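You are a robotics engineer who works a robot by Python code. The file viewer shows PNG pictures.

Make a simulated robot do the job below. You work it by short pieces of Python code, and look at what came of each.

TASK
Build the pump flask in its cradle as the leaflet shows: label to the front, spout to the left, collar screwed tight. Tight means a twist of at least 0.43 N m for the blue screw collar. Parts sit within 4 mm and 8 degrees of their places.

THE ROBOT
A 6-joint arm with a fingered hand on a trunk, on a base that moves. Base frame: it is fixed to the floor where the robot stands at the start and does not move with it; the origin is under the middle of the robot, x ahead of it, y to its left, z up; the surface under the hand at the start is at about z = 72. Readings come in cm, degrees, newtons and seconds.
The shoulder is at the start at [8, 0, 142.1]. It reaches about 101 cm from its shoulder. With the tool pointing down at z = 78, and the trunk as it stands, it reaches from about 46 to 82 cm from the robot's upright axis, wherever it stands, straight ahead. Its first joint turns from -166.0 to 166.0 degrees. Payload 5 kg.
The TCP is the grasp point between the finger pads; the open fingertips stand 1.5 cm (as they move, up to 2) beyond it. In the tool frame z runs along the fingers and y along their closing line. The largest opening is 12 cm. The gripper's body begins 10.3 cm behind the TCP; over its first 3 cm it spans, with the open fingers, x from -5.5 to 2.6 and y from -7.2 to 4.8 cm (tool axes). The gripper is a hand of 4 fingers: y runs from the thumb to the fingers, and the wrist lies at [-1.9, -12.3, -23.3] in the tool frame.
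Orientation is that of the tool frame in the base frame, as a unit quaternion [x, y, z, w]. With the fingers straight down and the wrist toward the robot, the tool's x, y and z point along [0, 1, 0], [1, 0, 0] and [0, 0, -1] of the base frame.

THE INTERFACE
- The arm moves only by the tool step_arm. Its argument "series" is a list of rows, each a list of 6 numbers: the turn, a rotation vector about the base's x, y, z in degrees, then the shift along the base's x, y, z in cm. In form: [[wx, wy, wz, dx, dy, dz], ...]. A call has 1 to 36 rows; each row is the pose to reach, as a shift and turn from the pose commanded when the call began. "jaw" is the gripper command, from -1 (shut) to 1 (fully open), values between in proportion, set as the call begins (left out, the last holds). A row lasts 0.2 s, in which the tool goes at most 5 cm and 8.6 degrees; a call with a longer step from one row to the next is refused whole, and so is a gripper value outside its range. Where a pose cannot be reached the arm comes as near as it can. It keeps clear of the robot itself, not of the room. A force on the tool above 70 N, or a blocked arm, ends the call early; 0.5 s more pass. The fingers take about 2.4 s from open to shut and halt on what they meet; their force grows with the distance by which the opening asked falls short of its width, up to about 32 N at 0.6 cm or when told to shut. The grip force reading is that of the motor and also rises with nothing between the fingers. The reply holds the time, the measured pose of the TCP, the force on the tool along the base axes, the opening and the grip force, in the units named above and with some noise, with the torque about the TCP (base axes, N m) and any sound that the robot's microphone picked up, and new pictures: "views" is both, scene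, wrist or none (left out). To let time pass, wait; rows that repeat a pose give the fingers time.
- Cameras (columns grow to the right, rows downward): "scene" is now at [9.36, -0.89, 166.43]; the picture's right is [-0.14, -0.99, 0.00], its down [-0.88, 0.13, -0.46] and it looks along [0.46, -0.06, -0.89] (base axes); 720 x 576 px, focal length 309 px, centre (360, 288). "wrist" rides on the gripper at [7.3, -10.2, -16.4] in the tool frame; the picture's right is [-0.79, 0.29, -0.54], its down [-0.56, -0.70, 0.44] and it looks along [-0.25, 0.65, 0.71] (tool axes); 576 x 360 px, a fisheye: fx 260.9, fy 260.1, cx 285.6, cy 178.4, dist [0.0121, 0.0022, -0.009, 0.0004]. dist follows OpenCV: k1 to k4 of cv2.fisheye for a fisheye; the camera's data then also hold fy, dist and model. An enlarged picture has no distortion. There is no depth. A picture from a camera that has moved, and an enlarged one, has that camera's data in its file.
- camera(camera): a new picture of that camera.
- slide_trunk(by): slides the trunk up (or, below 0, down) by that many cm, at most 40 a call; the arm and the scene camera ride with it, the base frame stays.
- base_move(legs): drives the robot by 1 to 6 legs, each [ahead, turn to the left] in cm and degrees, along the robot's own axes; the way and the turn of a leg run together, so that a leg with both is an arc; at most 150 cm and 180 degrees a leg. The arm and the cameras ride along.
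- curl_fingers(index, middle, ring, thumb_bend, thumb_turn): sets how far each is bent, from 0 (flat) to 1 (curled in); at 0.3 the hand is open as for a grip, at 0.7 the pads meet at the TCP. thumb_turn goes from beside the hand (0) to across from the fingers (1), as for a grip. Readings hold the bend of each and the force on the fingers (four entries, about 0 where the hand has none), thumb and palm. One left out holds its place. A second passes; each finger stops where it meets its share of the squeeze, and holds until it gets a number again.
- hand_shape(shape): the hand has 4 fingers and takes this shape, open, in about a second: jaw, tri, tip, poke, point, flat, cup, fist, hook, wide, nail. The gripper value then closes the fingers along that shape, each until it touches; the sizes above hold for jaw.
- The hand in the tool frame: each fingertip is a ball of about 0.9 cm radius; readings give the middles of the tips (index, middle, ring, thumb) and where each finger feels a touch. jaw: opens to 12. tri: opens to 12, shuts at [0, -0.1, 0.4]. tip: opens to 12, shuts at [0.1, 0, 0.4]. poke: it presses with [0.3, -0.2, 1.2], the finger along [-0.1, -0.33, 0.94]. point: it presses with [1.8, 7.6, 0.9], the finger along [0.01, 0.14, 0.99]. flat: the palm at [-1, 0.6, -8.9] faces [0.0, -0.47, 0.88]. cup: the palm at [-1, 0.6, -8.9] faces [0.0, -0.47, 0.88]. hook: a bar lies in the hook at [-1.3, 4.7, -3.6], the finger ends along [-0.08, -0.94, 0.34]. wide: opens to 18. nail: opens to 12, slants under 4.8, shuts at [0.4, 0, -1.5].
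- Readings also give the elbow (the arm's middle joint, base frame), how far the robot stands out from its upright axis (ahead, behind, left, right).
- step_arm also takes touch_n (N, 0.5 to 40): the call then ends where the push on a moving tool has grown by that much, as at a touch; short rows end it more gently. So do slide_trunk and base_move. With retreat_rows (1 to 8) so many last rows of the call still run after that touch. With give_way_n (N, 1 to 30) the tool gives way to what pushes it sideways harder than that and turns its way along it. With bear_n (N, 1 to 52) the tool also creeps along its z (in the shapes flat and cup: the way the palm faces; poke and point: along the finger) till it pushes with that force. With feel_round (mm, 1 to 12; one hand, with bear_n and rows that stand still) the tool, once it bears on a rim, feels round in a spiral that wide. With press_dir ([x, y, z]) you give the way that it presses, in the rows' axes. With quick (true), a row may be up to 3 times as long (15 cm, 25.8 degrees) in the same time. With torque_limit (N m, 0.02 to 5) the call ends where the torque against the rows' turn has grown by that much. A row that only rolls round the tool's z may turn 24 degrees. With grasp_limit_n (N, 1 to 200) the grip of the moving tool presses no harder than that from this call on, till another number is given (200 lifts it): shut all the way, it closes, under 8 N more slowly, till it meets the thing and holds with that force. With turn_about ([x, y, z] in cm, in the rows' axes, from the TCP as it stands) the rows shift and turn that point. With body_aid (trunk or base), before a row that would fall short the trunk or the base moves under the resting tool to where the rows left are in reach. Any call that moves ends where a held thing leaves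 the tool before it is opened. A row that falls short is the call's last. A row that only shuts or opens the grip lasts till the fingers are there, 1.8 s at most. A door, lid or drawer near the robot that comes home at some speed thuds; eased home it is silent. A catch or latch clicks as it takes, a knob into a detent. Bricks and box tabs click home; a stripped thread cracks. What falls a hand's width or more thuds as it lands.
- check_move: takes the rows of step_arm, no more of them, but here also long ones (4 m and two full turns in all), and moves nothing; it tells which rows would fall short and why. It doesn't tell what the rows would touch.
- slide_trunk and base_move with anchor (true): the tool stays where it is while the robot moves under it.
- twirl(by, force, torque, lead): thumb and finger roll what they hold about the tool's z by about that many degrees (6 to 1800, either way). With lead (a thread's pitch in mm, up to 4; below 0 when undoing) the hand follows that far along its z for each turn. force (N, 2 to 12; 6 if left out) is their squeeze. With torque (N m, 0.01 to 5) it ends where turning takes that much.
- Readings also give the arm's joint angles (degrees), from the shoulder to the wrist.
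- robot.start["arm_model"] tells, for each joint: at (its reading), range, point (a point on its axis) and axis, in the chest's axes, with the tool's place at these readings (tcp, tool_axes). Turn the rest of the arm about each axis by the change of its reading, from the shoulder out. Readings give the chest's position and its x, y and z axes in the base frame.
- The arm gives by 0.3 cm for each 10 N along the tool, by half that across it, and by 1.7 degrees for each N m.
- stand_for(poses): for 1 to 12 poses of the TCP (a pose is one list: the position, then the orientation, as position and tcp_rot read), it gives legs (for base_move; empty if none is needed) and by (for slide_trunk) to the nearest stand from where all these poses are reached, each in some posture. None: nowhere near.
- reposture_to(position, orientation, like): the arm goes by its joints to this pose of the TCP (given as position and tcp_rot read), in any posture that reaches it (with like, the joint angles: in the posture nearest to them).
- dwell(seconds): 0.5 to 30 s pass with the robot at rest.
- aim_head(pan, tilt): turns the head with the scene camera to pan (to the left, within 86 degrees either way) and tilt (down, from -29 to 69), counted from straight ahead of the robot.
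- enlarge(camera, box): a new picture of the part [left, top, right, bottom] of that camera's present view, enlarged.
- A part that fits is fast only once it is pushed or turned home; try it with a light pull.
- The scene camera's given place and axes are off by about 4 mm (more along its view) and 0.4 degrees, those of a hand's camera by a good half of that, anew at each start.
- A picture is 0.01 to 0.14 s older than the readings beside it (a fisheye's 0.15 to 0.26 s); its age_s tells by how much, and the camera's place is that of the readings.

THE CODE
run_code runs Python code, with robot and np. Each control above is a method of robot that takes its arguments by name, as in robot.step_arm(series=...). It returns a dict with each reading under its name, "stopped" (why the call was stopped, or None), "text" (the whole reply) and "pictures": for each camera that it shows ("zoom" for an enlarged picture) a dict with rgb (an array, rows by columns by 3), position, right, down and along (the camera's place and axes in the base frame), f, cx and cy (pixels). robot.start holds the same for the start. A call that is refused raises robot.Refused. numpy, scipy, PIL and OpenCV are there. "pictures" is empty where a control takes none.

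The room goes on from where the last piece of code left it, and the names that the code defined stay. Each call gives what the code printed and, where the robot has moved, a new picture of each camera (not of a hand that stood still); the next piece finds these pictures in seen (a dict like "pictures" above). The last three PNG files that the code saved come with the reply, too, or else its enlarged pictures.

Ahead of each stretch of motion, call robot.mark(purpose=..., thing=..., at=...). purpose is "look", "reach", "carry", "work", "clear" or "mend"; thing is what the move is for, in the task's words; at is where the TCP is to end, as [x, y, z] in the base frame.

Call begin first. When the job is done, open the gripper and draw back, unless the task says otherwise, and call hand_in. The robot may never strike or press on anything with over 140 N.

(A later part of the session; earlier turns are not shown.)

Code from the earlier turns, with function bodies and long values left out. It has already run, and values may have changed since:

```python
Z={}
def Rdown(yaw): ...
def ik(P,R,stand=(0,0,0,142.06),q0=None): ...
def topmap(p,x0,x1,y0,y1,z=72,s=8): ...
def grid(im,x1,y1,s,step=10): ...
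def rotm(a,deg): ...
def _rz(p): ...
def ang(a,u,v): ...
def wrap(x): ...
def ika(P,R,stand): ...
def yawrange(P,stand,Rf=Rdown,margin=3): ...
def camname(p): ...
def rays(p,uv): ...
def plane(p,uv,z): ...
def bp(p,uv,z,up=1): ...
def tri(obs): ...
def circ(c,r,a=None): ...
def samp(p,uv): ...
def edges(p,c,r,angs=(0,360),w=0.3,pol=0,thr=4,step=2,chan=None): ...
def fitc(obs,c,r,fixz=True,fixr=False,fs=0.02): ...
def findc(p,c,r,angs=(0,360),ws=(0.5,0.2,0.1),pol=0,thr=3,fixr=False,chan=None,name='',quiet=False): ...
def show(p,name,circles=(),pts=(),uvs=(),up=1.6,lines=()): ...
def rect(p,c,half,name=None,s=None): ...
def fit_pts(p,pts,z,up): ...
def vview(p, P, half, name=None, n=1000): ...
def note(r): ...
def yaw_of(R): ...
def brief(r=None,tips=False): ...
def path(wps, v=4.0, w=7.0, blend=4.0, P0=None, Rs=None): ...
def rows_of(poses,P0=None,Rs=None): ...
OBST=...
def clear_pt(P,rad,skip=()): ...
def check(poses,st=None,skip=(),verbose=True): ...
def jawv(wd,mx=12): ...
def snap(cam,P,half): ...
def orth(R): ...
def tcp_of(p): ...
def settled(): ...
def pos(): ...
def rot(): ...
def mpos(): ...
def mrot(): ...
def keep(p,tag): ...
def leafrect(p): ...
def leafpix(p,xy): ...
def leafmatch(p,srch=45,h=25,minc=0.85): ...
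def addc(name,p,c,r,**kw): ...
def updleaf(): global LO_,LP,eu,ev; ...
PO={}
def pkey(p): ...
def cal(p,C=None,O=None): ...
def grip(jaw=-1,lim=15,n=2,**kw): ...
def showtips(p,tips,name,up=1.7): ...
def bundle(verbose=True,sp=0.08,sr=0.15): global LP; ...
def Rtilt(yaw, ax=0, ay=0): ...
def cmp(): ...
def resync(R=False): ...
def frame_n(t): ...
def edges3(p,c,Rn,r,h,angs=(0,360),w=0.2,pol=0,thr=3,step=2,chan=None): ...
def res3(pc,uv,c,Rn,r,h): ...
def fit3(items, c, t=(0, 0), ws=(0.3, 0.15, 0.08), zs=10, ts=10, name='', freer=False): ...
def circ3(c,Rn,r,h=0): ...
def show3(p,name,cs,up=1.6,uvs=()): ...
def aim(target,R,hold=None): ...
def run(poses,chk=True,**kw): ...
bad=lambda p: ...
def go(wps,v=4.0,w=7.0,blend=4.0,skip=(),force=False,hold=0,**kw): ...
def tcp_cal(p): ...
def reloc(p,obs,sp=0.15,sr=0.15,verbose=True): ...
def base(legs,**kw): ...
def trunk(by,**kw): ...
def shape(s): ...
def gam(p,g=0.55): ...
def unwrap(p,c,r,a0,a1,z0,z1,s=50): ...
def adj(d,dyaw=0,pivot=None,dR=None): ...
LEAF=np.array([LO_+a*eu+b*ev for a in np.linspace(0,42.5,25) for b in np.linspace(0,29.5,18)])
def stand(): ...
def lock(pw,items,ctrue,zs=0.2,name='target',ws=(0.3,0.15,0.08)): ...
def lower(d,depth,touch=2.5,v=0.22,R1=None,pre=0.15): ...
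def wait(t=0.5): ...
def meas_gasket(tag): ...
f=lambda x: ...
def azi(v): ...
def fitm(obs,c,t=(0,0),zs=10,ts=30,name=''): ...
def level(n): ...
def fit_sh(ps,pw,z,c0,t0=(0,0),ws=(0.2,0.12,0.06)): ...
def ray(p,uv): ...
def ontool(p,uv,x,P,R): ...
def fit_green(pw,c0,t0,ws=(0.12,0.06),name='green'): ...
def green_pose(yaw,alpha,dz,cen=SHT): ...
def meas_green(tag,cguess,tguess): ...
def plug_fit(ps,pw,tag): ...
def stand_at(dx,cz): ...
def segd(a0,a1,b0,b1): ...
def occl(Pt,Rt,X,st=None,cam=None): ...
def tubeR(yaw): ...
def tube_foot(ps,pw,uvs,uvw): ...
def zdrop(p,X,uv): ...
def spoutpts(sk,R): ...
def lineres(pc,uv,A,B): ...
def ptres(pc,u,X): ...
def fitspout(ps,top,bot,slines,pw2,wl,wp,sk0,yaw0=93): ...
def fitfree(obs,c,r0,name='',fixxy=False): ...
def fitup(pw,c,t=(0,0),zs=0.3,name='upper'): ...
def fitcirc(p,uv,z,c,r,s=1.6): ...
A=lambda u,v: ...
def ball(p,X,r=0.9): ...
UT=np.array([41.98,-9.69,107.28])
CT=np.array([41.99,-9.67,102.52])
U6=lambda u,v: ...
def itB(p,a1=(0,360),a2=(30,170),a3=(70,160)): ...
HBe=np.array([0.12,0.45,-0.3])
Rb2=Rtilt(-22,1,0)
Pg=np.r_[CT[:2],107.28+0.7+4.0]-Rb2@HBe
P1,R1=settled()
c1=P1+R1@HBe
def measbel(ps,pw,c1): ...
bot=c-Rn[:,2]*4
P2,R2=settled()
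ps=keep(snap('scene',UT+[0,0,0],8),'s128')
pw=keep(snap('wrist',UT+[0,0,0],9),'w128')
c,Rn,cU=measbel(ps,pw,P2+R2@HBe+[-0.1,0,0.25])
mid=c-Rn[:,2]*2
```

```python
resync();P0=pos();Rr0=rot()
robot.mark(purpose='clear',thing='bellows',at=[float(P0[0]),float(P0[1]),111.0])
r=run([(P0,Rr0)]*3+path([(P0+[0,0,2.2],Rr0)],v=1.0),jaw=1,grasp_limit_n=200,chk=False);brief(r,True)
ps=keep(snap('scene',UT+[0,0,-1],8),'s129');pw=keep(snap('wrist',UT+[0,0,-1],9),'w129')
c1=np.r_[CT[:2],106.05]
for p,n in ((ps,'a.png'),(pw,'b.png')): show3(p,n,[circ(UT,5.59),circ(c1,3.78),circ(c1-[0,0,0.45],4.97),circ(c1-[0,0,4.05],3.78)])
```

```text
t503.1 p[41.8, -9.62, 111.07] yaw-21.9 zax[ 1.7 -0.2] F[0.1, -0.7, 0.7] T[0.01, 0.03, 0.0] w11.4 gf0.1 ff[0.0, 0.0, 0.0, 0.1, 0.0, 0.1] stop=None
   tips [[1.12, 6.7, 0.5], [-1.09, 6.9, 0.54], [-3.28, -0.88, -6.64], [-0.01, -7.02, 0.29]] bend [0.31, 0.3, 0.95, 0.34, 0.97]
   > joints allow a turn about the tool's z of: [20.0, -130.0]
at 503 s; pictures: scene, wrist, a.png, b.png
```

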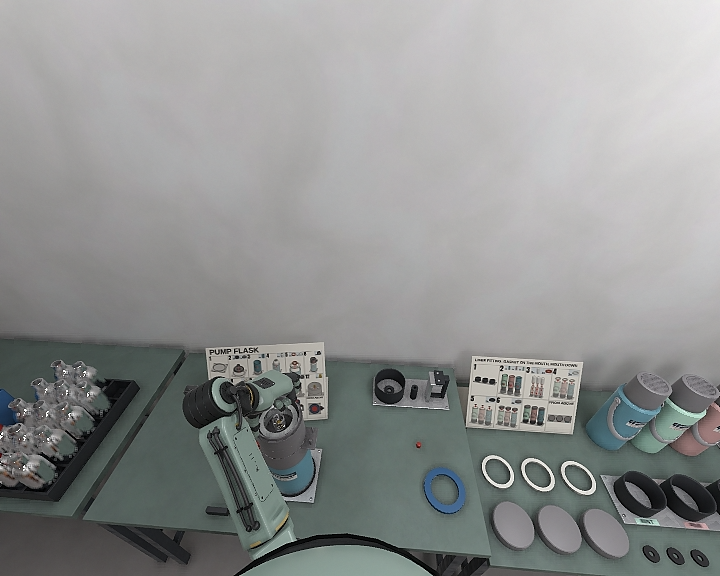

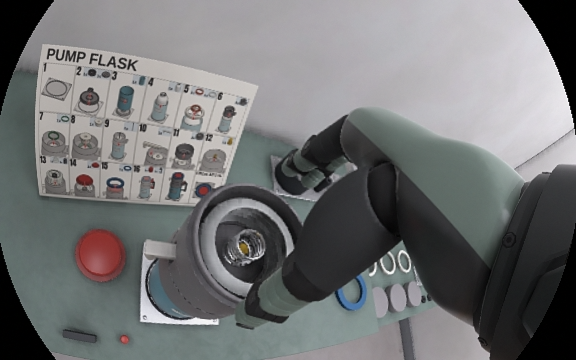

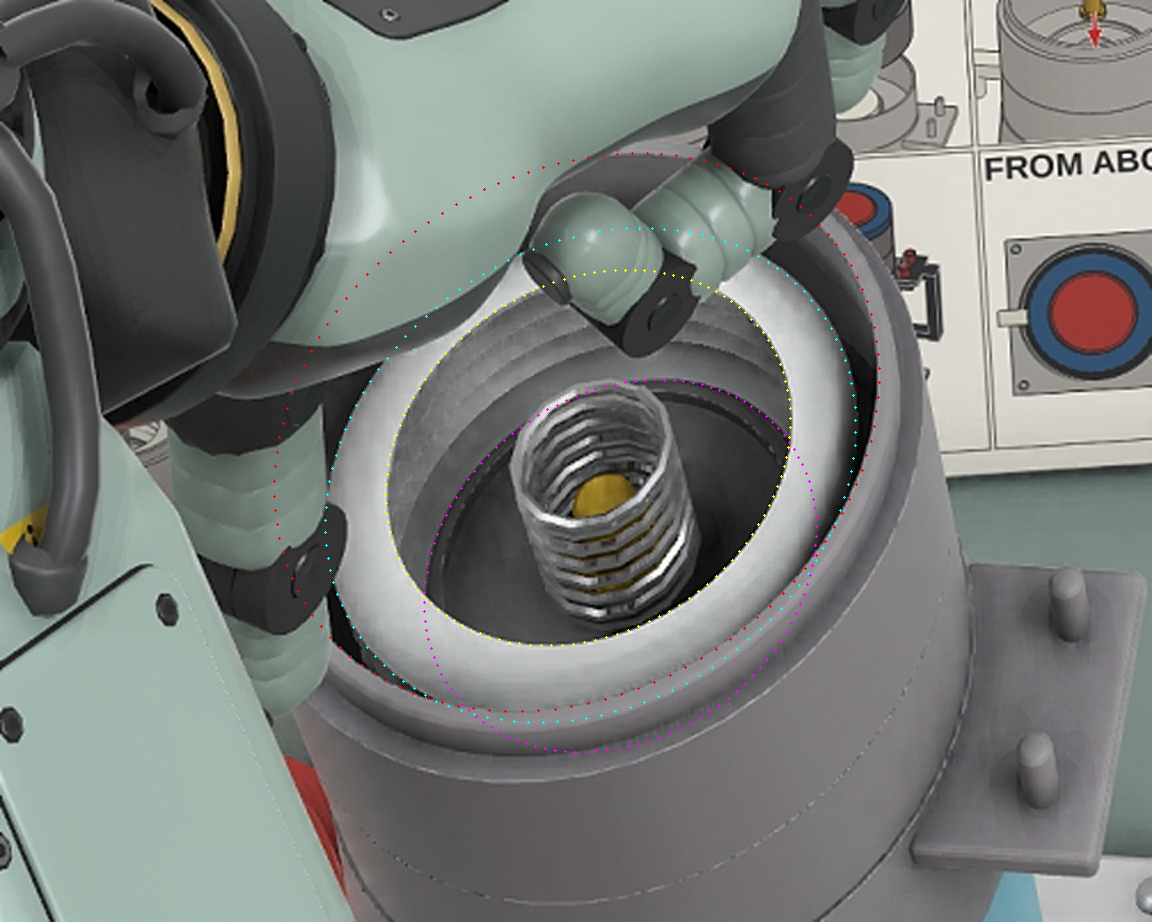

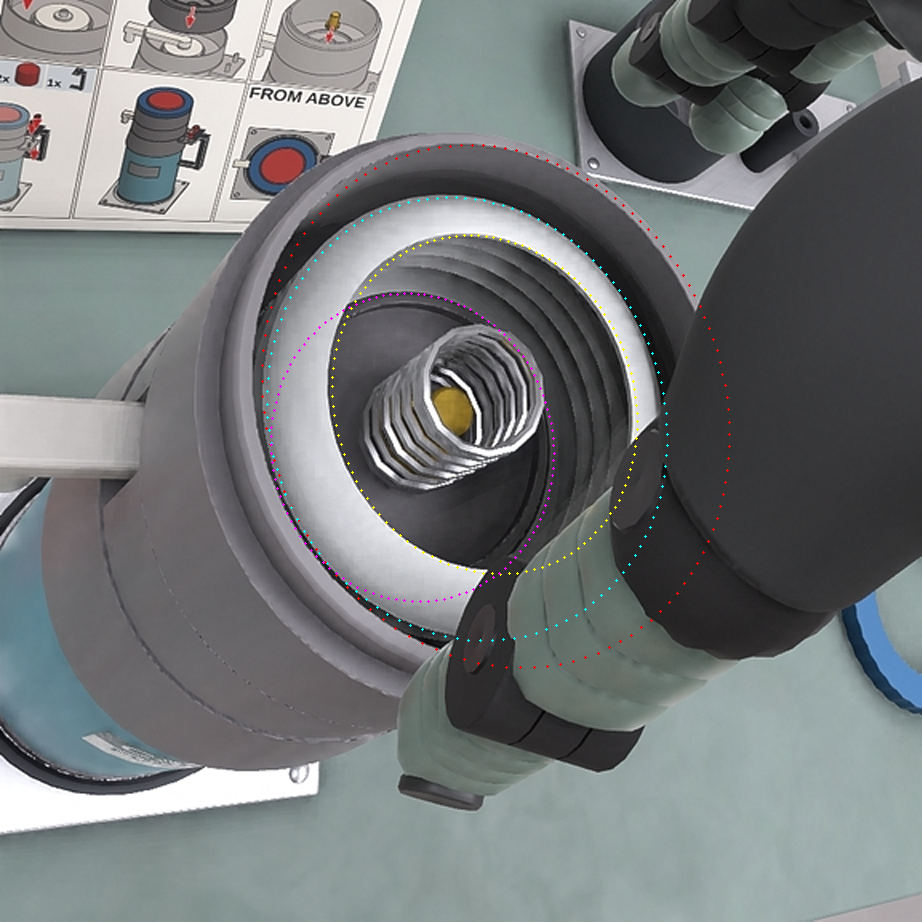

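```python
PO.clear();off=lock(pw,[(pw,5.59,0,(0,165),1)],UT,zs=0.1,ws=(0.3,0.15,0.08))
fit3([(ps,3.78,0,(80,330),1),(pw,3.78,0,(-60,190),1)],c1,ws=(0.15,0.08),name='bellows seat');PO.clear()
BU=np.array([45.2,7.3,72.0])
pb=keep(snap('scene',BU+[0,0,1],7),'butS4');pbw=keep(snap('wrist',BU+[0,0,1],7),'butW')
for p,n in ((pb,'a.png'),(pbw,'b.png'),(Z['butS3'],'c.png')): show3(p,n,[circ(BU,5.3)])
```

```text
target c [ 42.103  -9.552 107.062] tilt(rx,ry) [0.   0.01] dr -0.0 n 82 [83] rms 0.009
bellows seat c [ 41.948  -9.734 106.16 ] tilt(rx,ry) [-0.03  0.2 ] dr -0.0 n 245 [125, 121] rms 0.006
at 505 s; pictures: a.png, b.png, c.png
```

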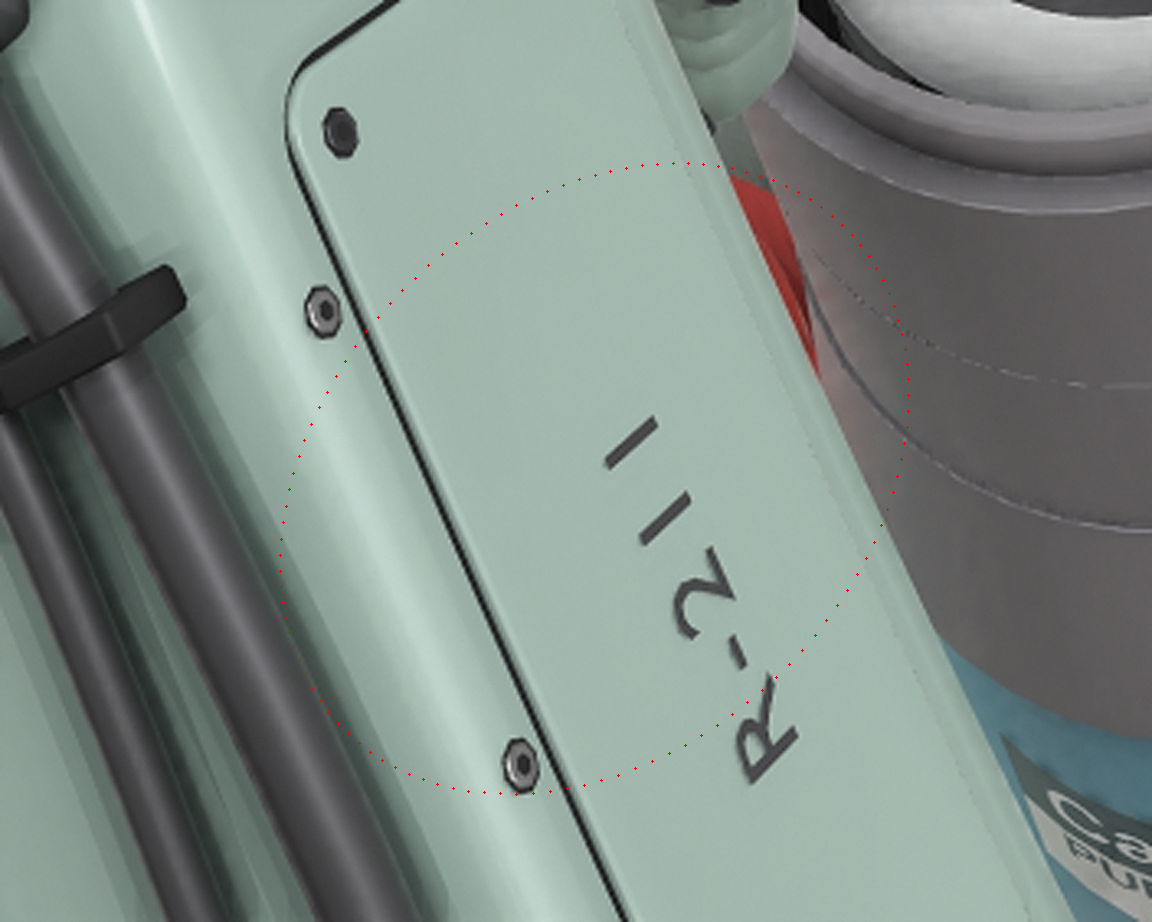

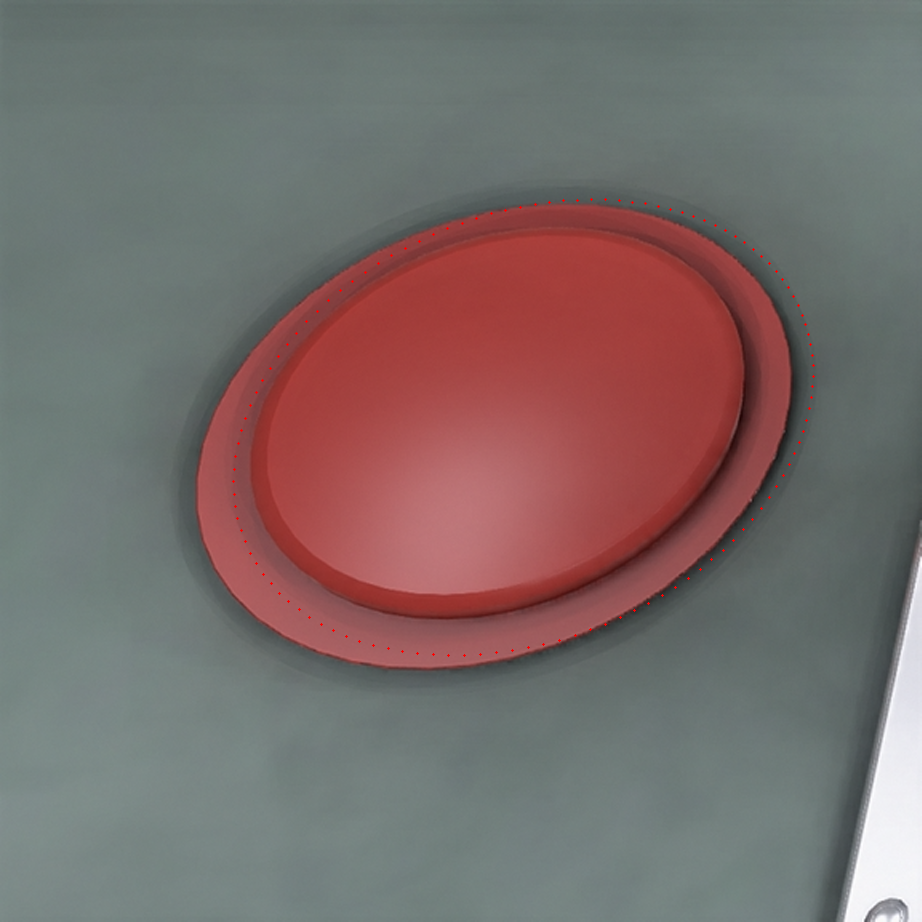

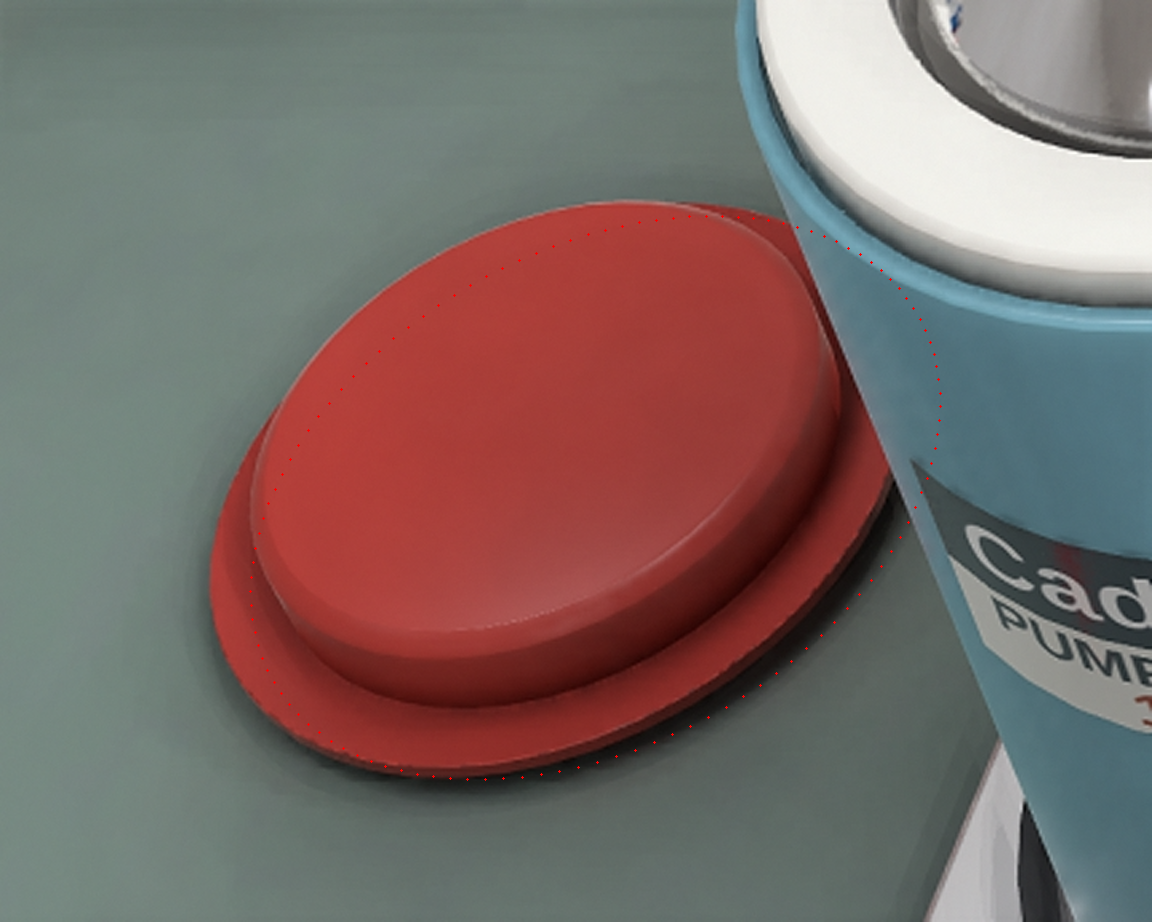

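```python
p3=Z['butS3']
a=fitcirc(p3,[(300,745),(380,773),(460,779),(560,765),(680,717),(800,622),(880,515)],72.0,BU,5.3);print('bottom',a)
BU=np.r_[a[:2],72.0]
fitfree([(p3,1.6,[(210,590),(235,675),(300,735),(380,763),(460,768),(560,753),(680,703),(800,608),(880,495),(720,208),(780,220),(240,480)])],BU+[0,0,0.3],5.3,'flange top',True)
fitfree([(p3,1.6,[(330,670),(400,700),(480,707),(580,690),(690,632),(780,545),(830,460)])],BU+[0,0,0.3],4.4,'body base',True)
fitfree([(p3,1.6,[(252,520),(280,600),(340,645),(420,657),(520,645),(640,595),(740,510),(820,400),(800,270),(740,218),(620,201),(480,232),(350,320),(275,420)])],BU+[0,0,1.5],4.4,'body shoulder',True)
fitfree([(p3,1.6,[(340,615),(420,632),(520,620),(640,567),(730,495),(270,530)])],BU+[0,0,1.8],4.1,'top edge',True)
print('wrist flange',fitcirc(pbw,[(198,495),(230,595),(320,655),(420,669),(560,640),(690,565),(775,455),(790,370),(745,270),(650,213),(560,204),(420,232),(290,315)],72.3,BU,5.3))
for ch in (144,148,152):
    s2=list(stand());s2[3]=ch;print(ch,yawrange(BU+[0,0,1.8],s2,margin=8))
print(LEAF if 'LEAF' in globals() else '')
```

```text
bottom [45.101  7.816  5.287]
flange top c [45.1   7.82 72.32] r 5.3 rms 0.029
body base c [45.1   7.82 72.42] r 4.3 rms 0.025
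body shoulder c [45.1   7.82 73.81] r 4.29 rms 0.067
top edge c [45.1   7.82 74.07] r 4.01 rms 0.025
wrist flange [44.915  7.75   5.31 ]
144 [(-20, 90)]
148 [(0, 70)]
152 [(30, 40)]
[[ 53.2455801   24.39015701  72.58010755]
 [ 54.0968125   24.56117952  74.08257232]
 [ 54.94804489  24.73220202  75.58503709]
 ...
 [ 74.64678132 -14.65823476  94.96295731]
 [ 75.49801372 -14.48721225  96.46542208]
 [ 76.34924611 -14.31618974  97.96788686]]
at 505 s; pictures: none, as the robot has not moved
```

```python
OBST.pop('bellows');OBST['spoutbar']=('cyl',41.35,-1.3,1.3,100.7)
resync();P0=pos();Rr0=rot()
Rb=Rtilt(-6,1.5,0);Pb=np.r_[BU[:2],73.45]-Rb@np.array([0,0.1,0.4]);print(Pb)
ps_=path([(np.array([43,4,112.5]),Rtilt(-12,1.5,0)),(np.array([44.6,11,106]),Rb),(Pb+[0,1.5,24],Rb),(Pb+[0,0,17],Rb)],v=3.8,blend=4)
print(check(ps_))
for dz in (4,8,12):
    s2=list(stand());s2[3]-=dz;print(check([(Pb+[0,0,17-dz],Rb)],st=s2))
print(check([(Pb,Rb)],st=s2))
```

```text
[44.99116847  7.82754376 73.84724524]
n 13 joint margin (np.float64(9.6), 0, [-30.0, 13.0, 0.0, 113.0, -36.0, -105.0, 50.0]) arm clear (np.float64(2.4), 12, 'palm', 'spoutbar') open-finger clear (np.float64(2.8), 0, 'stack')
True
n 1 joint margin (np.float64(40.4), 0, [-37.0, 25.0, 0.0, 60.0, -35.0, -67.0, 67.0]) arm clear (np.float64(2.3), 0, 'palm', 'spoutbar') open-finger clear (np.float64(8.0), 0, 'spoutbar')
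True
n 1 joint margin (np.float64(40.4), 0, [-37.0, 25.0, 0.0, 60.0, -35.0, -67.0, 67.0]) arm clear (np.float64(2.3), 0, 'palm', 'spoutbar') open-finger clear (np.float64(7.9), 0, 'leaflet')
True
n 1 joint margin (np.float64(40.4), 0, [-37.0, 25.0, 0.0, 60.0, -35.0, -67.0, 67.0]) arm clear (np.float64(2.3), 0, 'palm', 'spoutbar') open-finger clear (np.float64(8.0), 0, 'spoutbar')
True
n 1 joint margin (np.float64(43.5), 0, [-37.0, 28.0, 0.0, 46.0, -39.0, -59.0, 75.0]) arm clear (np.float64(2.3), 0, 'palm', 'spoutbar') open-finger clear (999,)
True
at 507 s; pictures: none, as the robot has not moved
```

```python
robot.mark(purpose='reach',thing='button',at=Pb.round(2).tolist())
r=run(ps_);brief(r)
ps=keep(snap('scene',UT+[0,0,-1],8),'s130')
trunk(-12)
pw=keep(snap('wrist',BU+[0,0,1],8),'w130')
RED=np.array([-1,0.5,0.5])
cb,Rnb,E=fit3([(pw,5.3,0.33,(-20,170),RED)],BU,ws=(0.4,0.2,0.1),zs=0.01,ts=0.05)
P1,R1=settled();print(P1)
show3(pw,'b.png',[circ(cb+[0,0,0.33],5.3),circ(cb+[0,0,1.8],4.3)],uvs=E);show3(ps,'a.png',[circ(UT,5.59)])
```

```text
t510.3 p[45.09, 7.85, 90.94] yaw-5.8 zax[ 1.6 -0.1] F[-0.3, 1.3, 0.0] T[-0.04, 0.0, -0.02] w11.4 gf0.1 ff[0.0, 0.1, 0.0, 0.0, 0.0, 0.0] stop=None
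   > joints allow a turn about the tool's z of: [40.0, -120.0]
t512.3 p[45.25, 7.87, 78.86] yaw-5.8 zax[ 1.6 -0.1] F[0.3, 0.0, 0.6] T[-0.01, -0.03, 0.04] w11.4 gf0.0 ff[0.1, 0.0, 0.1, 0.1, 0.0, 0.0] stop=None
chest [-8.7, -37.89, 143.72]
 c [44.989  7.494 72.005] tilt(rx,ry) [-0.01 -0.04] dr 0.0 n 78 [95] rms 0.016
[45.02209399  7.85195633 78.9709402 ]
at 513 s; pictures: scene, wrist, b.png, a.png
```

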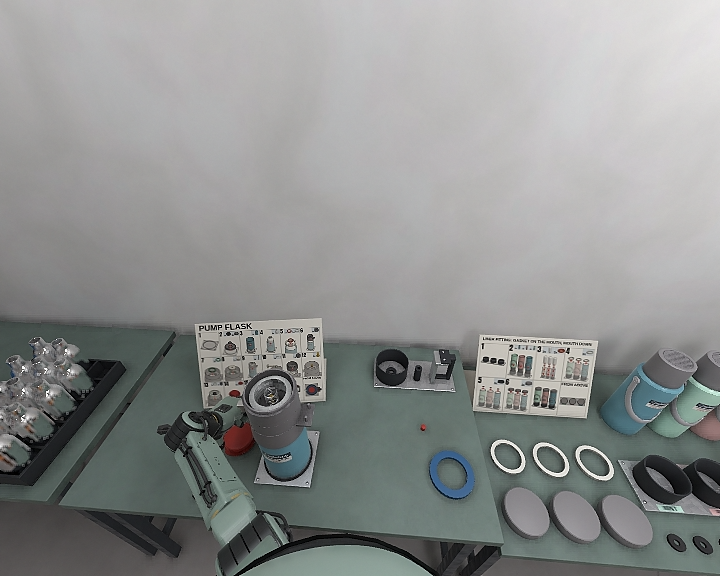

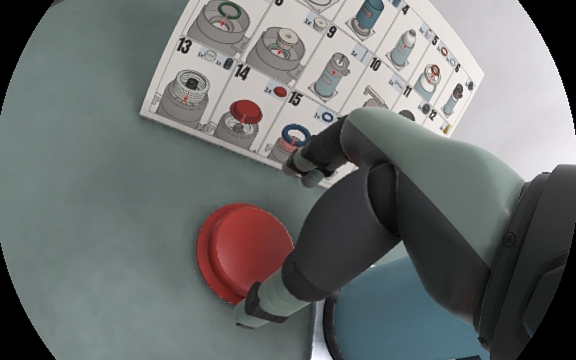

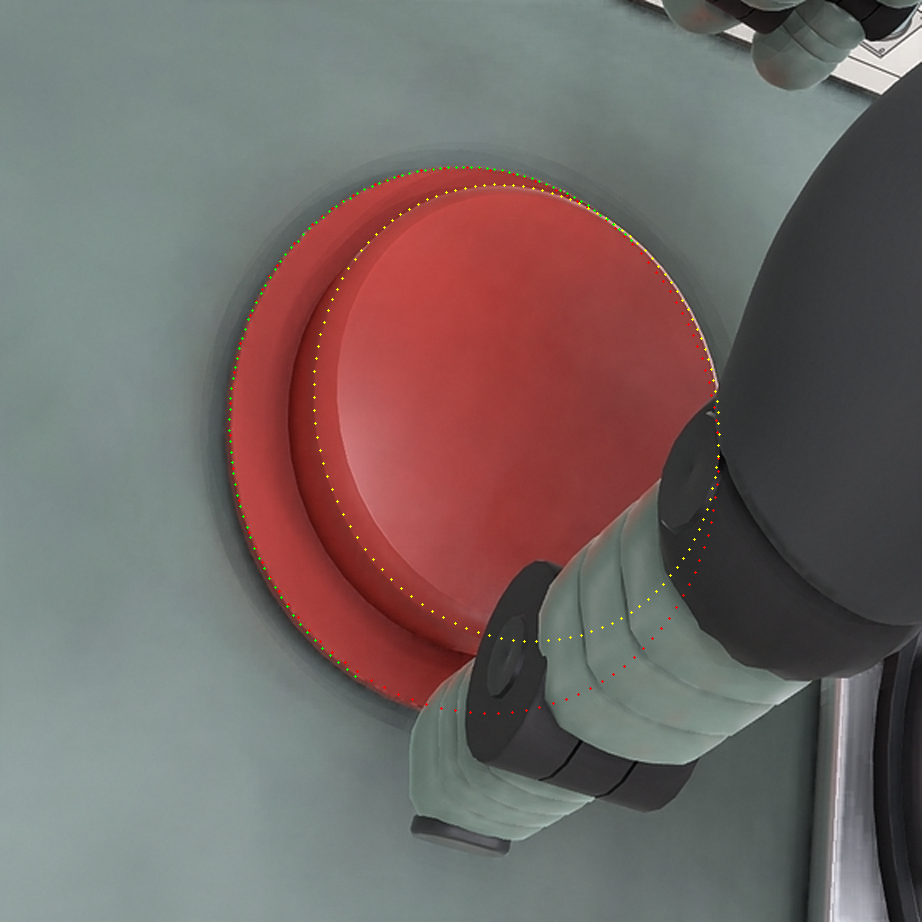

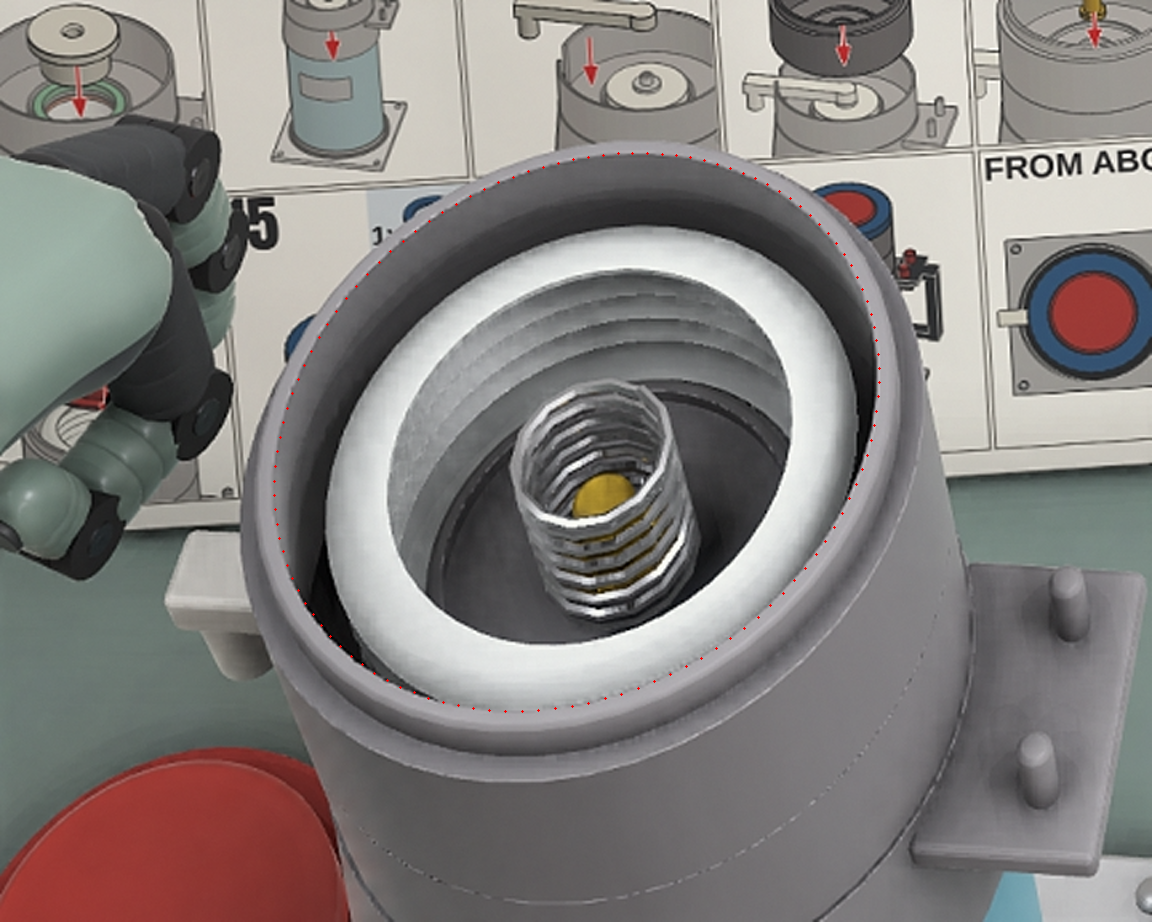

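```python
Pb=np.array([45.0,7.58,73.5])-Rb@np.array([0,0.15,0.4])
resync()
r=go([(Pb,Rb)],v=1.2,hold=3,jaw=jawv(10.6),touch_n=None) if False else go([(Pb,Rb)],v=1.2,hold=3,jaw=jawv(10.6))
P1,R1=settled();print(P1)
pw=keep(snap('wrist',BU+[0,0,1],8),'w131')
def itBu(p,a1=(10,150),a2=(10,150)): return [(p,5.3,0.33,a1,RED),(p,4.01,2.07,a2,0)]
cb,Rnb,E=fit3(itBu(pw)[:1],cb,ws=(0.4,0.2,0.1),zs=0.01,ts=0.05);print(R1.T@(cb-P1))
show3(pw,'b.png',[circ(cb+[0,0,0.33],5.3),circ(cb+[0,0,1.8],4.3),circ(cb+[0,0,2.07],4.01)]+[ball(pw,P1+R1@np.array(t)) for t in np.array(r['fingertips'])[[0,1,3]]],uvs=E)
```

```text
n 7 joint margin (np.float64(40.4), 0, [-37.0, 25.0, 0.0, 60.0, -35.0, -67.0, 68.0]) arm clear (np.float64(2.0), 5, 'palm', 'spoutbar') open-finger clear (np.float64(6.8), 3, 'leaflet')
t516.6 p[45.08, 7.69, 73.7] yaw-5.8 zax[ 1.6 -0.1] F[-0.8, 0.1, 0.8] T[0.02, 0.01, -0.03] w10.79 gf0.1 ff[0.0, 0.1, 0.0, 0.0, 0.0, 0.0] stop=None
   > mean force: [-0.28, -0.17, -0.39]
   > joints allow a turn about the tool's z of: [20.0, -100.0]
[44.87882489  7.54803453 73.91793912]
 c [45.559  7.46  72.008] tilt(rx,ry) [-0.   -0.02] dr 0.0 n 65 [70] rms 0.018
[-0.0256113   0.6326649   1.92756669]
at 517 s; pictures: scene, wrist, b.png
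```

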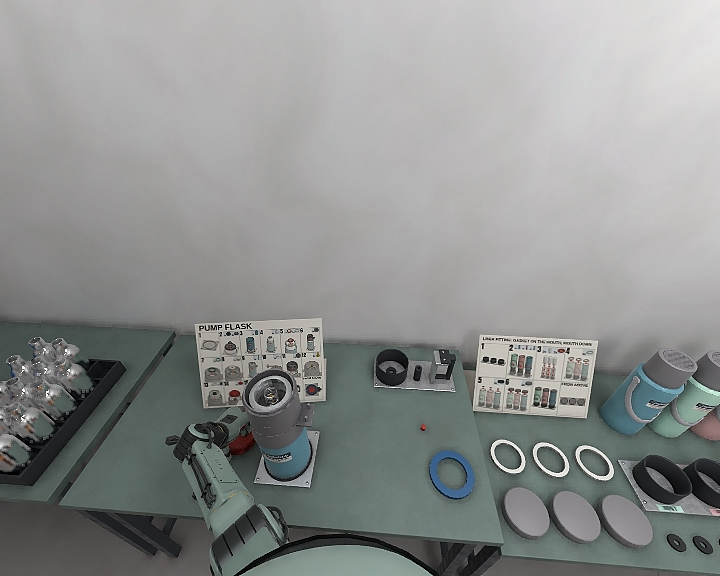

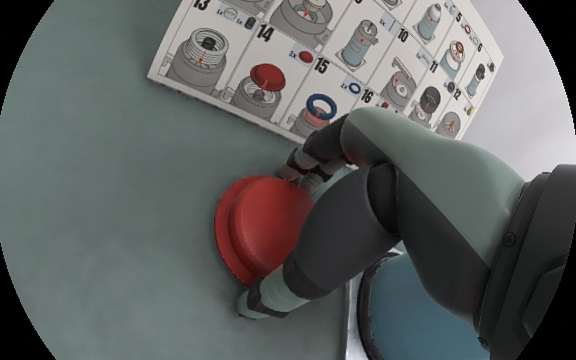

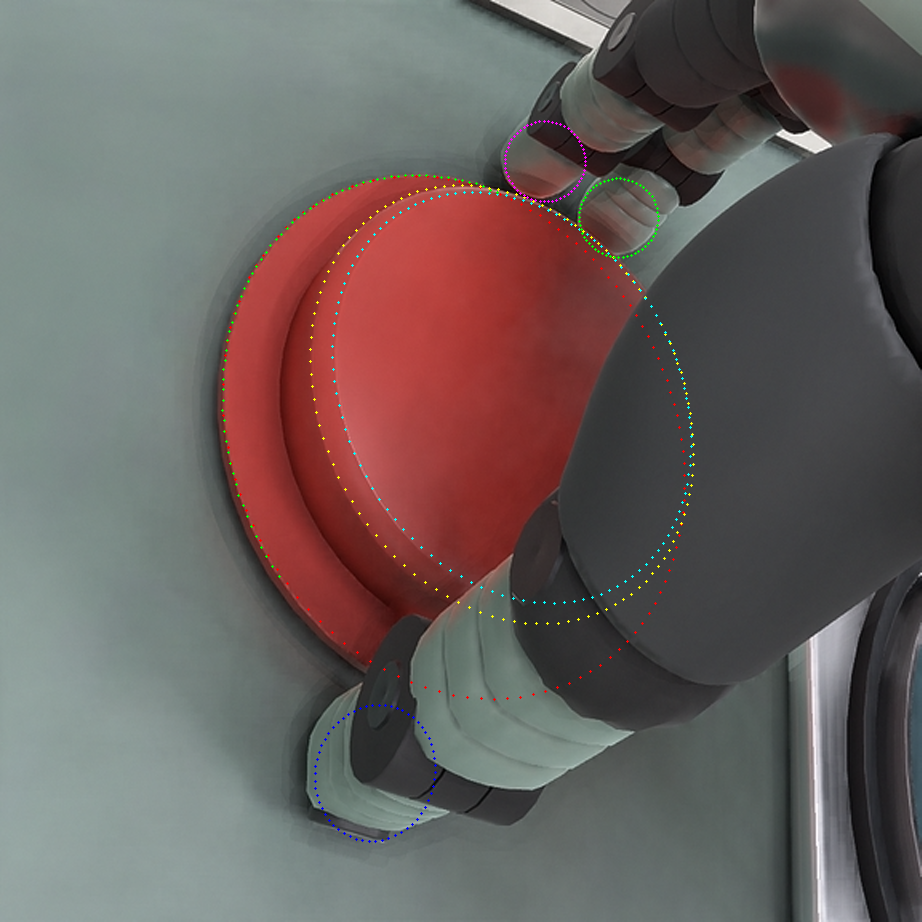

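```python
c2,Rn2,E=fit3([(pw,5.3,0.33,(10,150),RED),(pw,4.3,0.4,(70,150),1)],cb,ws=(0.2,0.1),zs=10,ts=0.05);print(R1.T@(c2-P1))
ps=keep(snap('scene',BU+[0,0,1],7),'s131');show3(ps,'a.png',[circ(BU+[0,0,0.33],5.3),circ(BU+[0,0,1.8],4.3)]+[ball(ps,P1+R1@np.array(t)) for t in np.array(r['fingertips'])[[0,1,3]]])
```

```text
c [45.359  7.502 72.313] tilt(rx,ry) [ 0. -0.] dr 0.0 n 108 [70, 38] rms 0.008
[-0.00317723  0.43857038  1.61794867]
at 517 s; pictures: a.png
```

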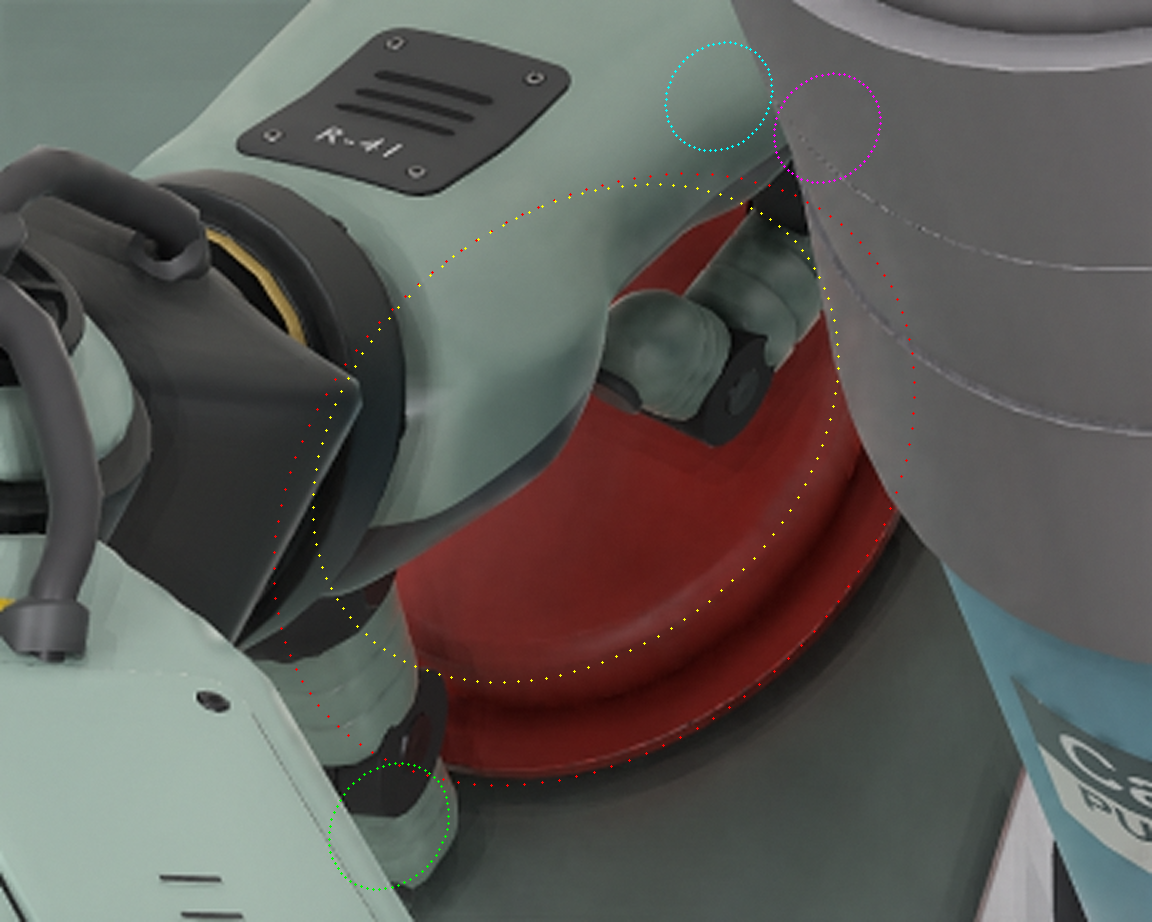

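```python
resync()
r=run(path([(pos()+[0.28,-0.03,0.25],rot())],v=0.3)+[(pos()+[0.28,-0.03,0.25],rot())],chk=False)
r=grip(-1,8,2);P0,Rr0=settled()
robot.mark(purpose='carry',thing='button',at=[42.0,-9.65,108.7])
pw0=keep(snap('wrist',BU+[0,0,1],8),'w132')
itBu=lambda p:[(p,5.3,0.33,(10,150),RED),(p,4.3,0.4,(70,150),1)]
c0,Rn0,E=fit3(itBu(pw0),c2-[0,0,0.15],ws=(0.3,0.15,0.08),zs=10,ts=10);print(Rr0.T@(c0-P0))
show3(pw0,'b.png',[circ3(c0,Rn0,5.3,0.33),circ3(c0,Rn0,4.3,1.8),circ3(c0,Rn0,4.01,2.07)],uvs=E)
```

```text
t519.2 p[45.25, 7.59, 74.13] yaw-5.8 zax[ 1.6 -0.1] F[0.5, -0.8, 0.3] T[-0.01, 0.01, -0.02] w9.45 gf0.0 ff[0.6, 0.1, 0.1, 0.0, 0.3, 0.0] stop=None
   tips [[1.08, 4.85, 0.49], [-1.14, 5.39, 0.49], [-3.28, -0.79, -6.41], [-0.07, -5.98, 0.41]] bend [0.43, 0.4, 0.95, 0.36, 0.98]
   > mean force: [0.11, 0.12, 0.2]
   > touch: [[1.07, 4.46, 0.87], -, -, [0.0, -5.35, 1.08]]
   > joints allow a turn about the tool's z of: [20.0, -100.0]
 c [45.586  7.529 72.084] tilt(rx,ry) [ 0.21 -0.46] dr 0.0 n 108 [70, 38] rms 0.006
[0.08745673 0.3228837  1.97836178]
at 519 s; pictures: scene, wrist, b.png
```

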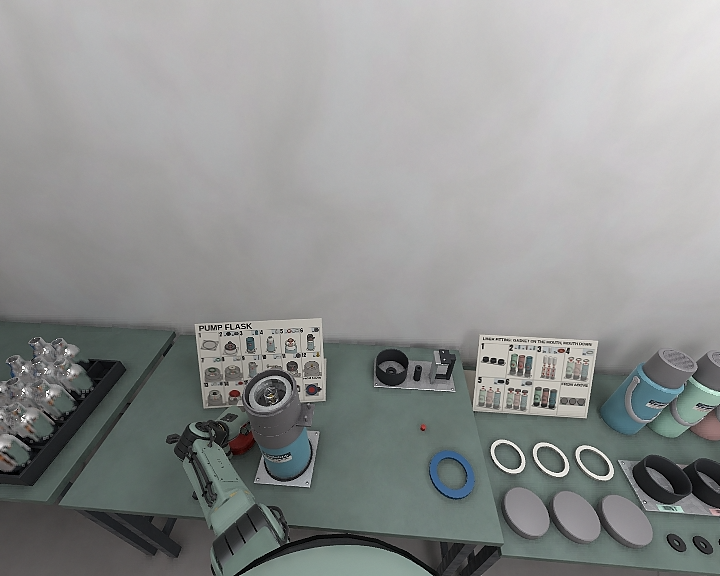

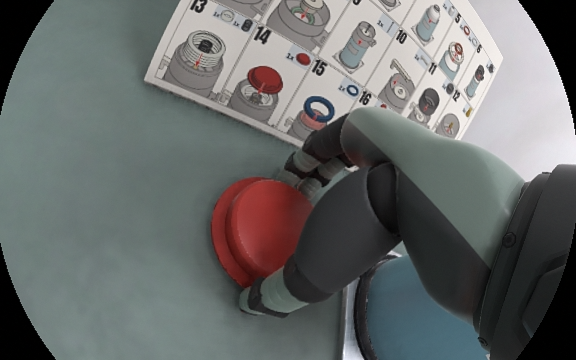

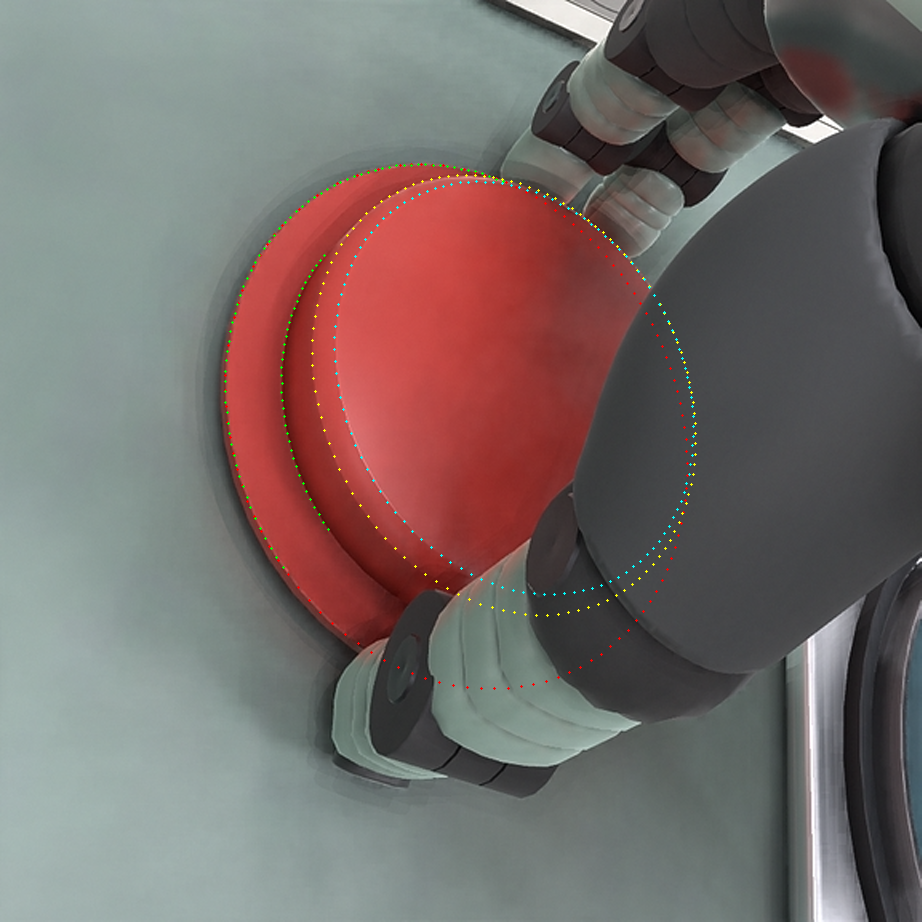

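```python
robot.mark(purpose='reach',thing='button',at=[45.3,7.6,74.4])
r=wait(0.5);brief(r,True)
if r['gripper_width']>8.8:
    resync()
    r=run(path([(pos()+[0,0,0.3],rot())],v=0.15)+[(pos()+[0,0,0.3],rot())]*4,chk=False);brief(r,True)
P0,Rr0=settled();pw0=keep(snap('wrist',BU+[0,0,1],8),'w133')
c0,Rn0,E=fit3(itBu(pw0),c0,ws=(0.3,0.15,0.08),zs=10,ts=10);print(Rr0.T@(c0-P0))
show3(pw0,'b.png',[circ3(c0,Rn0,5.3,0.33),circ3(c0,Rn0,4.3,1.8),circ3(c0,Rn0,4.01,2.07)],uvs=E)
```

```text
t519.7 p[45.23, 7.6, 74.16] yaw-5.8 zax[1.6 0.2] F[0.3, -0.2, 0.2] T[0.04, 0.06, 0.01] w9.21 gf4.8 ff[1.4, 0.6, 0.0, 0.0, 2.1, 0.1] stop=None
   > mean force: [-0.4, 0.0, 0.54]
   > touch: [[0.88, 4.18, 0.61], [-0.94, 5.09, 1.43], -, [0.0, -5.37, 1.08]]
t519.7 p[45.23, 7.6, 74.16] yaw-5.8 zax[1.6 0.2] F[0.3, -0.2, 0.2] T[0.04, 0.06, 0.01] w9.21 gf4.8 ff[1.4, 0.6, 0.0, 0.0, 2.1, 0.1] stop=None
   tips [[1.08, 4.85, 0.49], [-1.18, 5.19, 0.59], [-3.33, -0.78, -6.83], [-0.04, -5.83, 0.4]] bend [0.43, 0.41, 0.96, 0.37, 0.98]
   > mean force: [-0.4, 0.0, 0.54]
   > touch: [[0.88, 4.18, 0.61], [-0.94, 5.09, 1.43], -, [0.0, -5.37, 1.08]]
t521.3 p[45.29, 7.54, 74.36] yaw-5.8 zax[1.8 0.1] F[0.1, -0.1, -0.5] T[-0.01, -0.01, 0.01] w8.26 gf7.7 ff[3.3, 3.3, 0.0, 0.0, 7.2, 0.0] stop=None
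   tips [[1.12, 4.49, 0.48], [-1.24, 4.88, 0.5], [-3.26, -0.61, -7.77], [0.0, -5.46, 0.37]] bend [0.46, 0.43, 1.0, 0.41, 0.99]
   > mean force: [0.14, -0.26, -0.18]
   > touch: [[0.87, 4.35, 0.97], [-0.65, 4.81, 1.47], -, [0.03, -4.79, 0.56]]
   > joints allow a turn about the tool's z of: [20.0, -100.0]
 c [45.023  7.545 72.276] tilt(rx,ry) [ 1.43 -1.36] dr 0.0 n 108 [70, 39] rms 0.008
[ 0.06237909 -0.14336547  2.04770831]
at 521 s; pictures: scene, wrist, b.png
```

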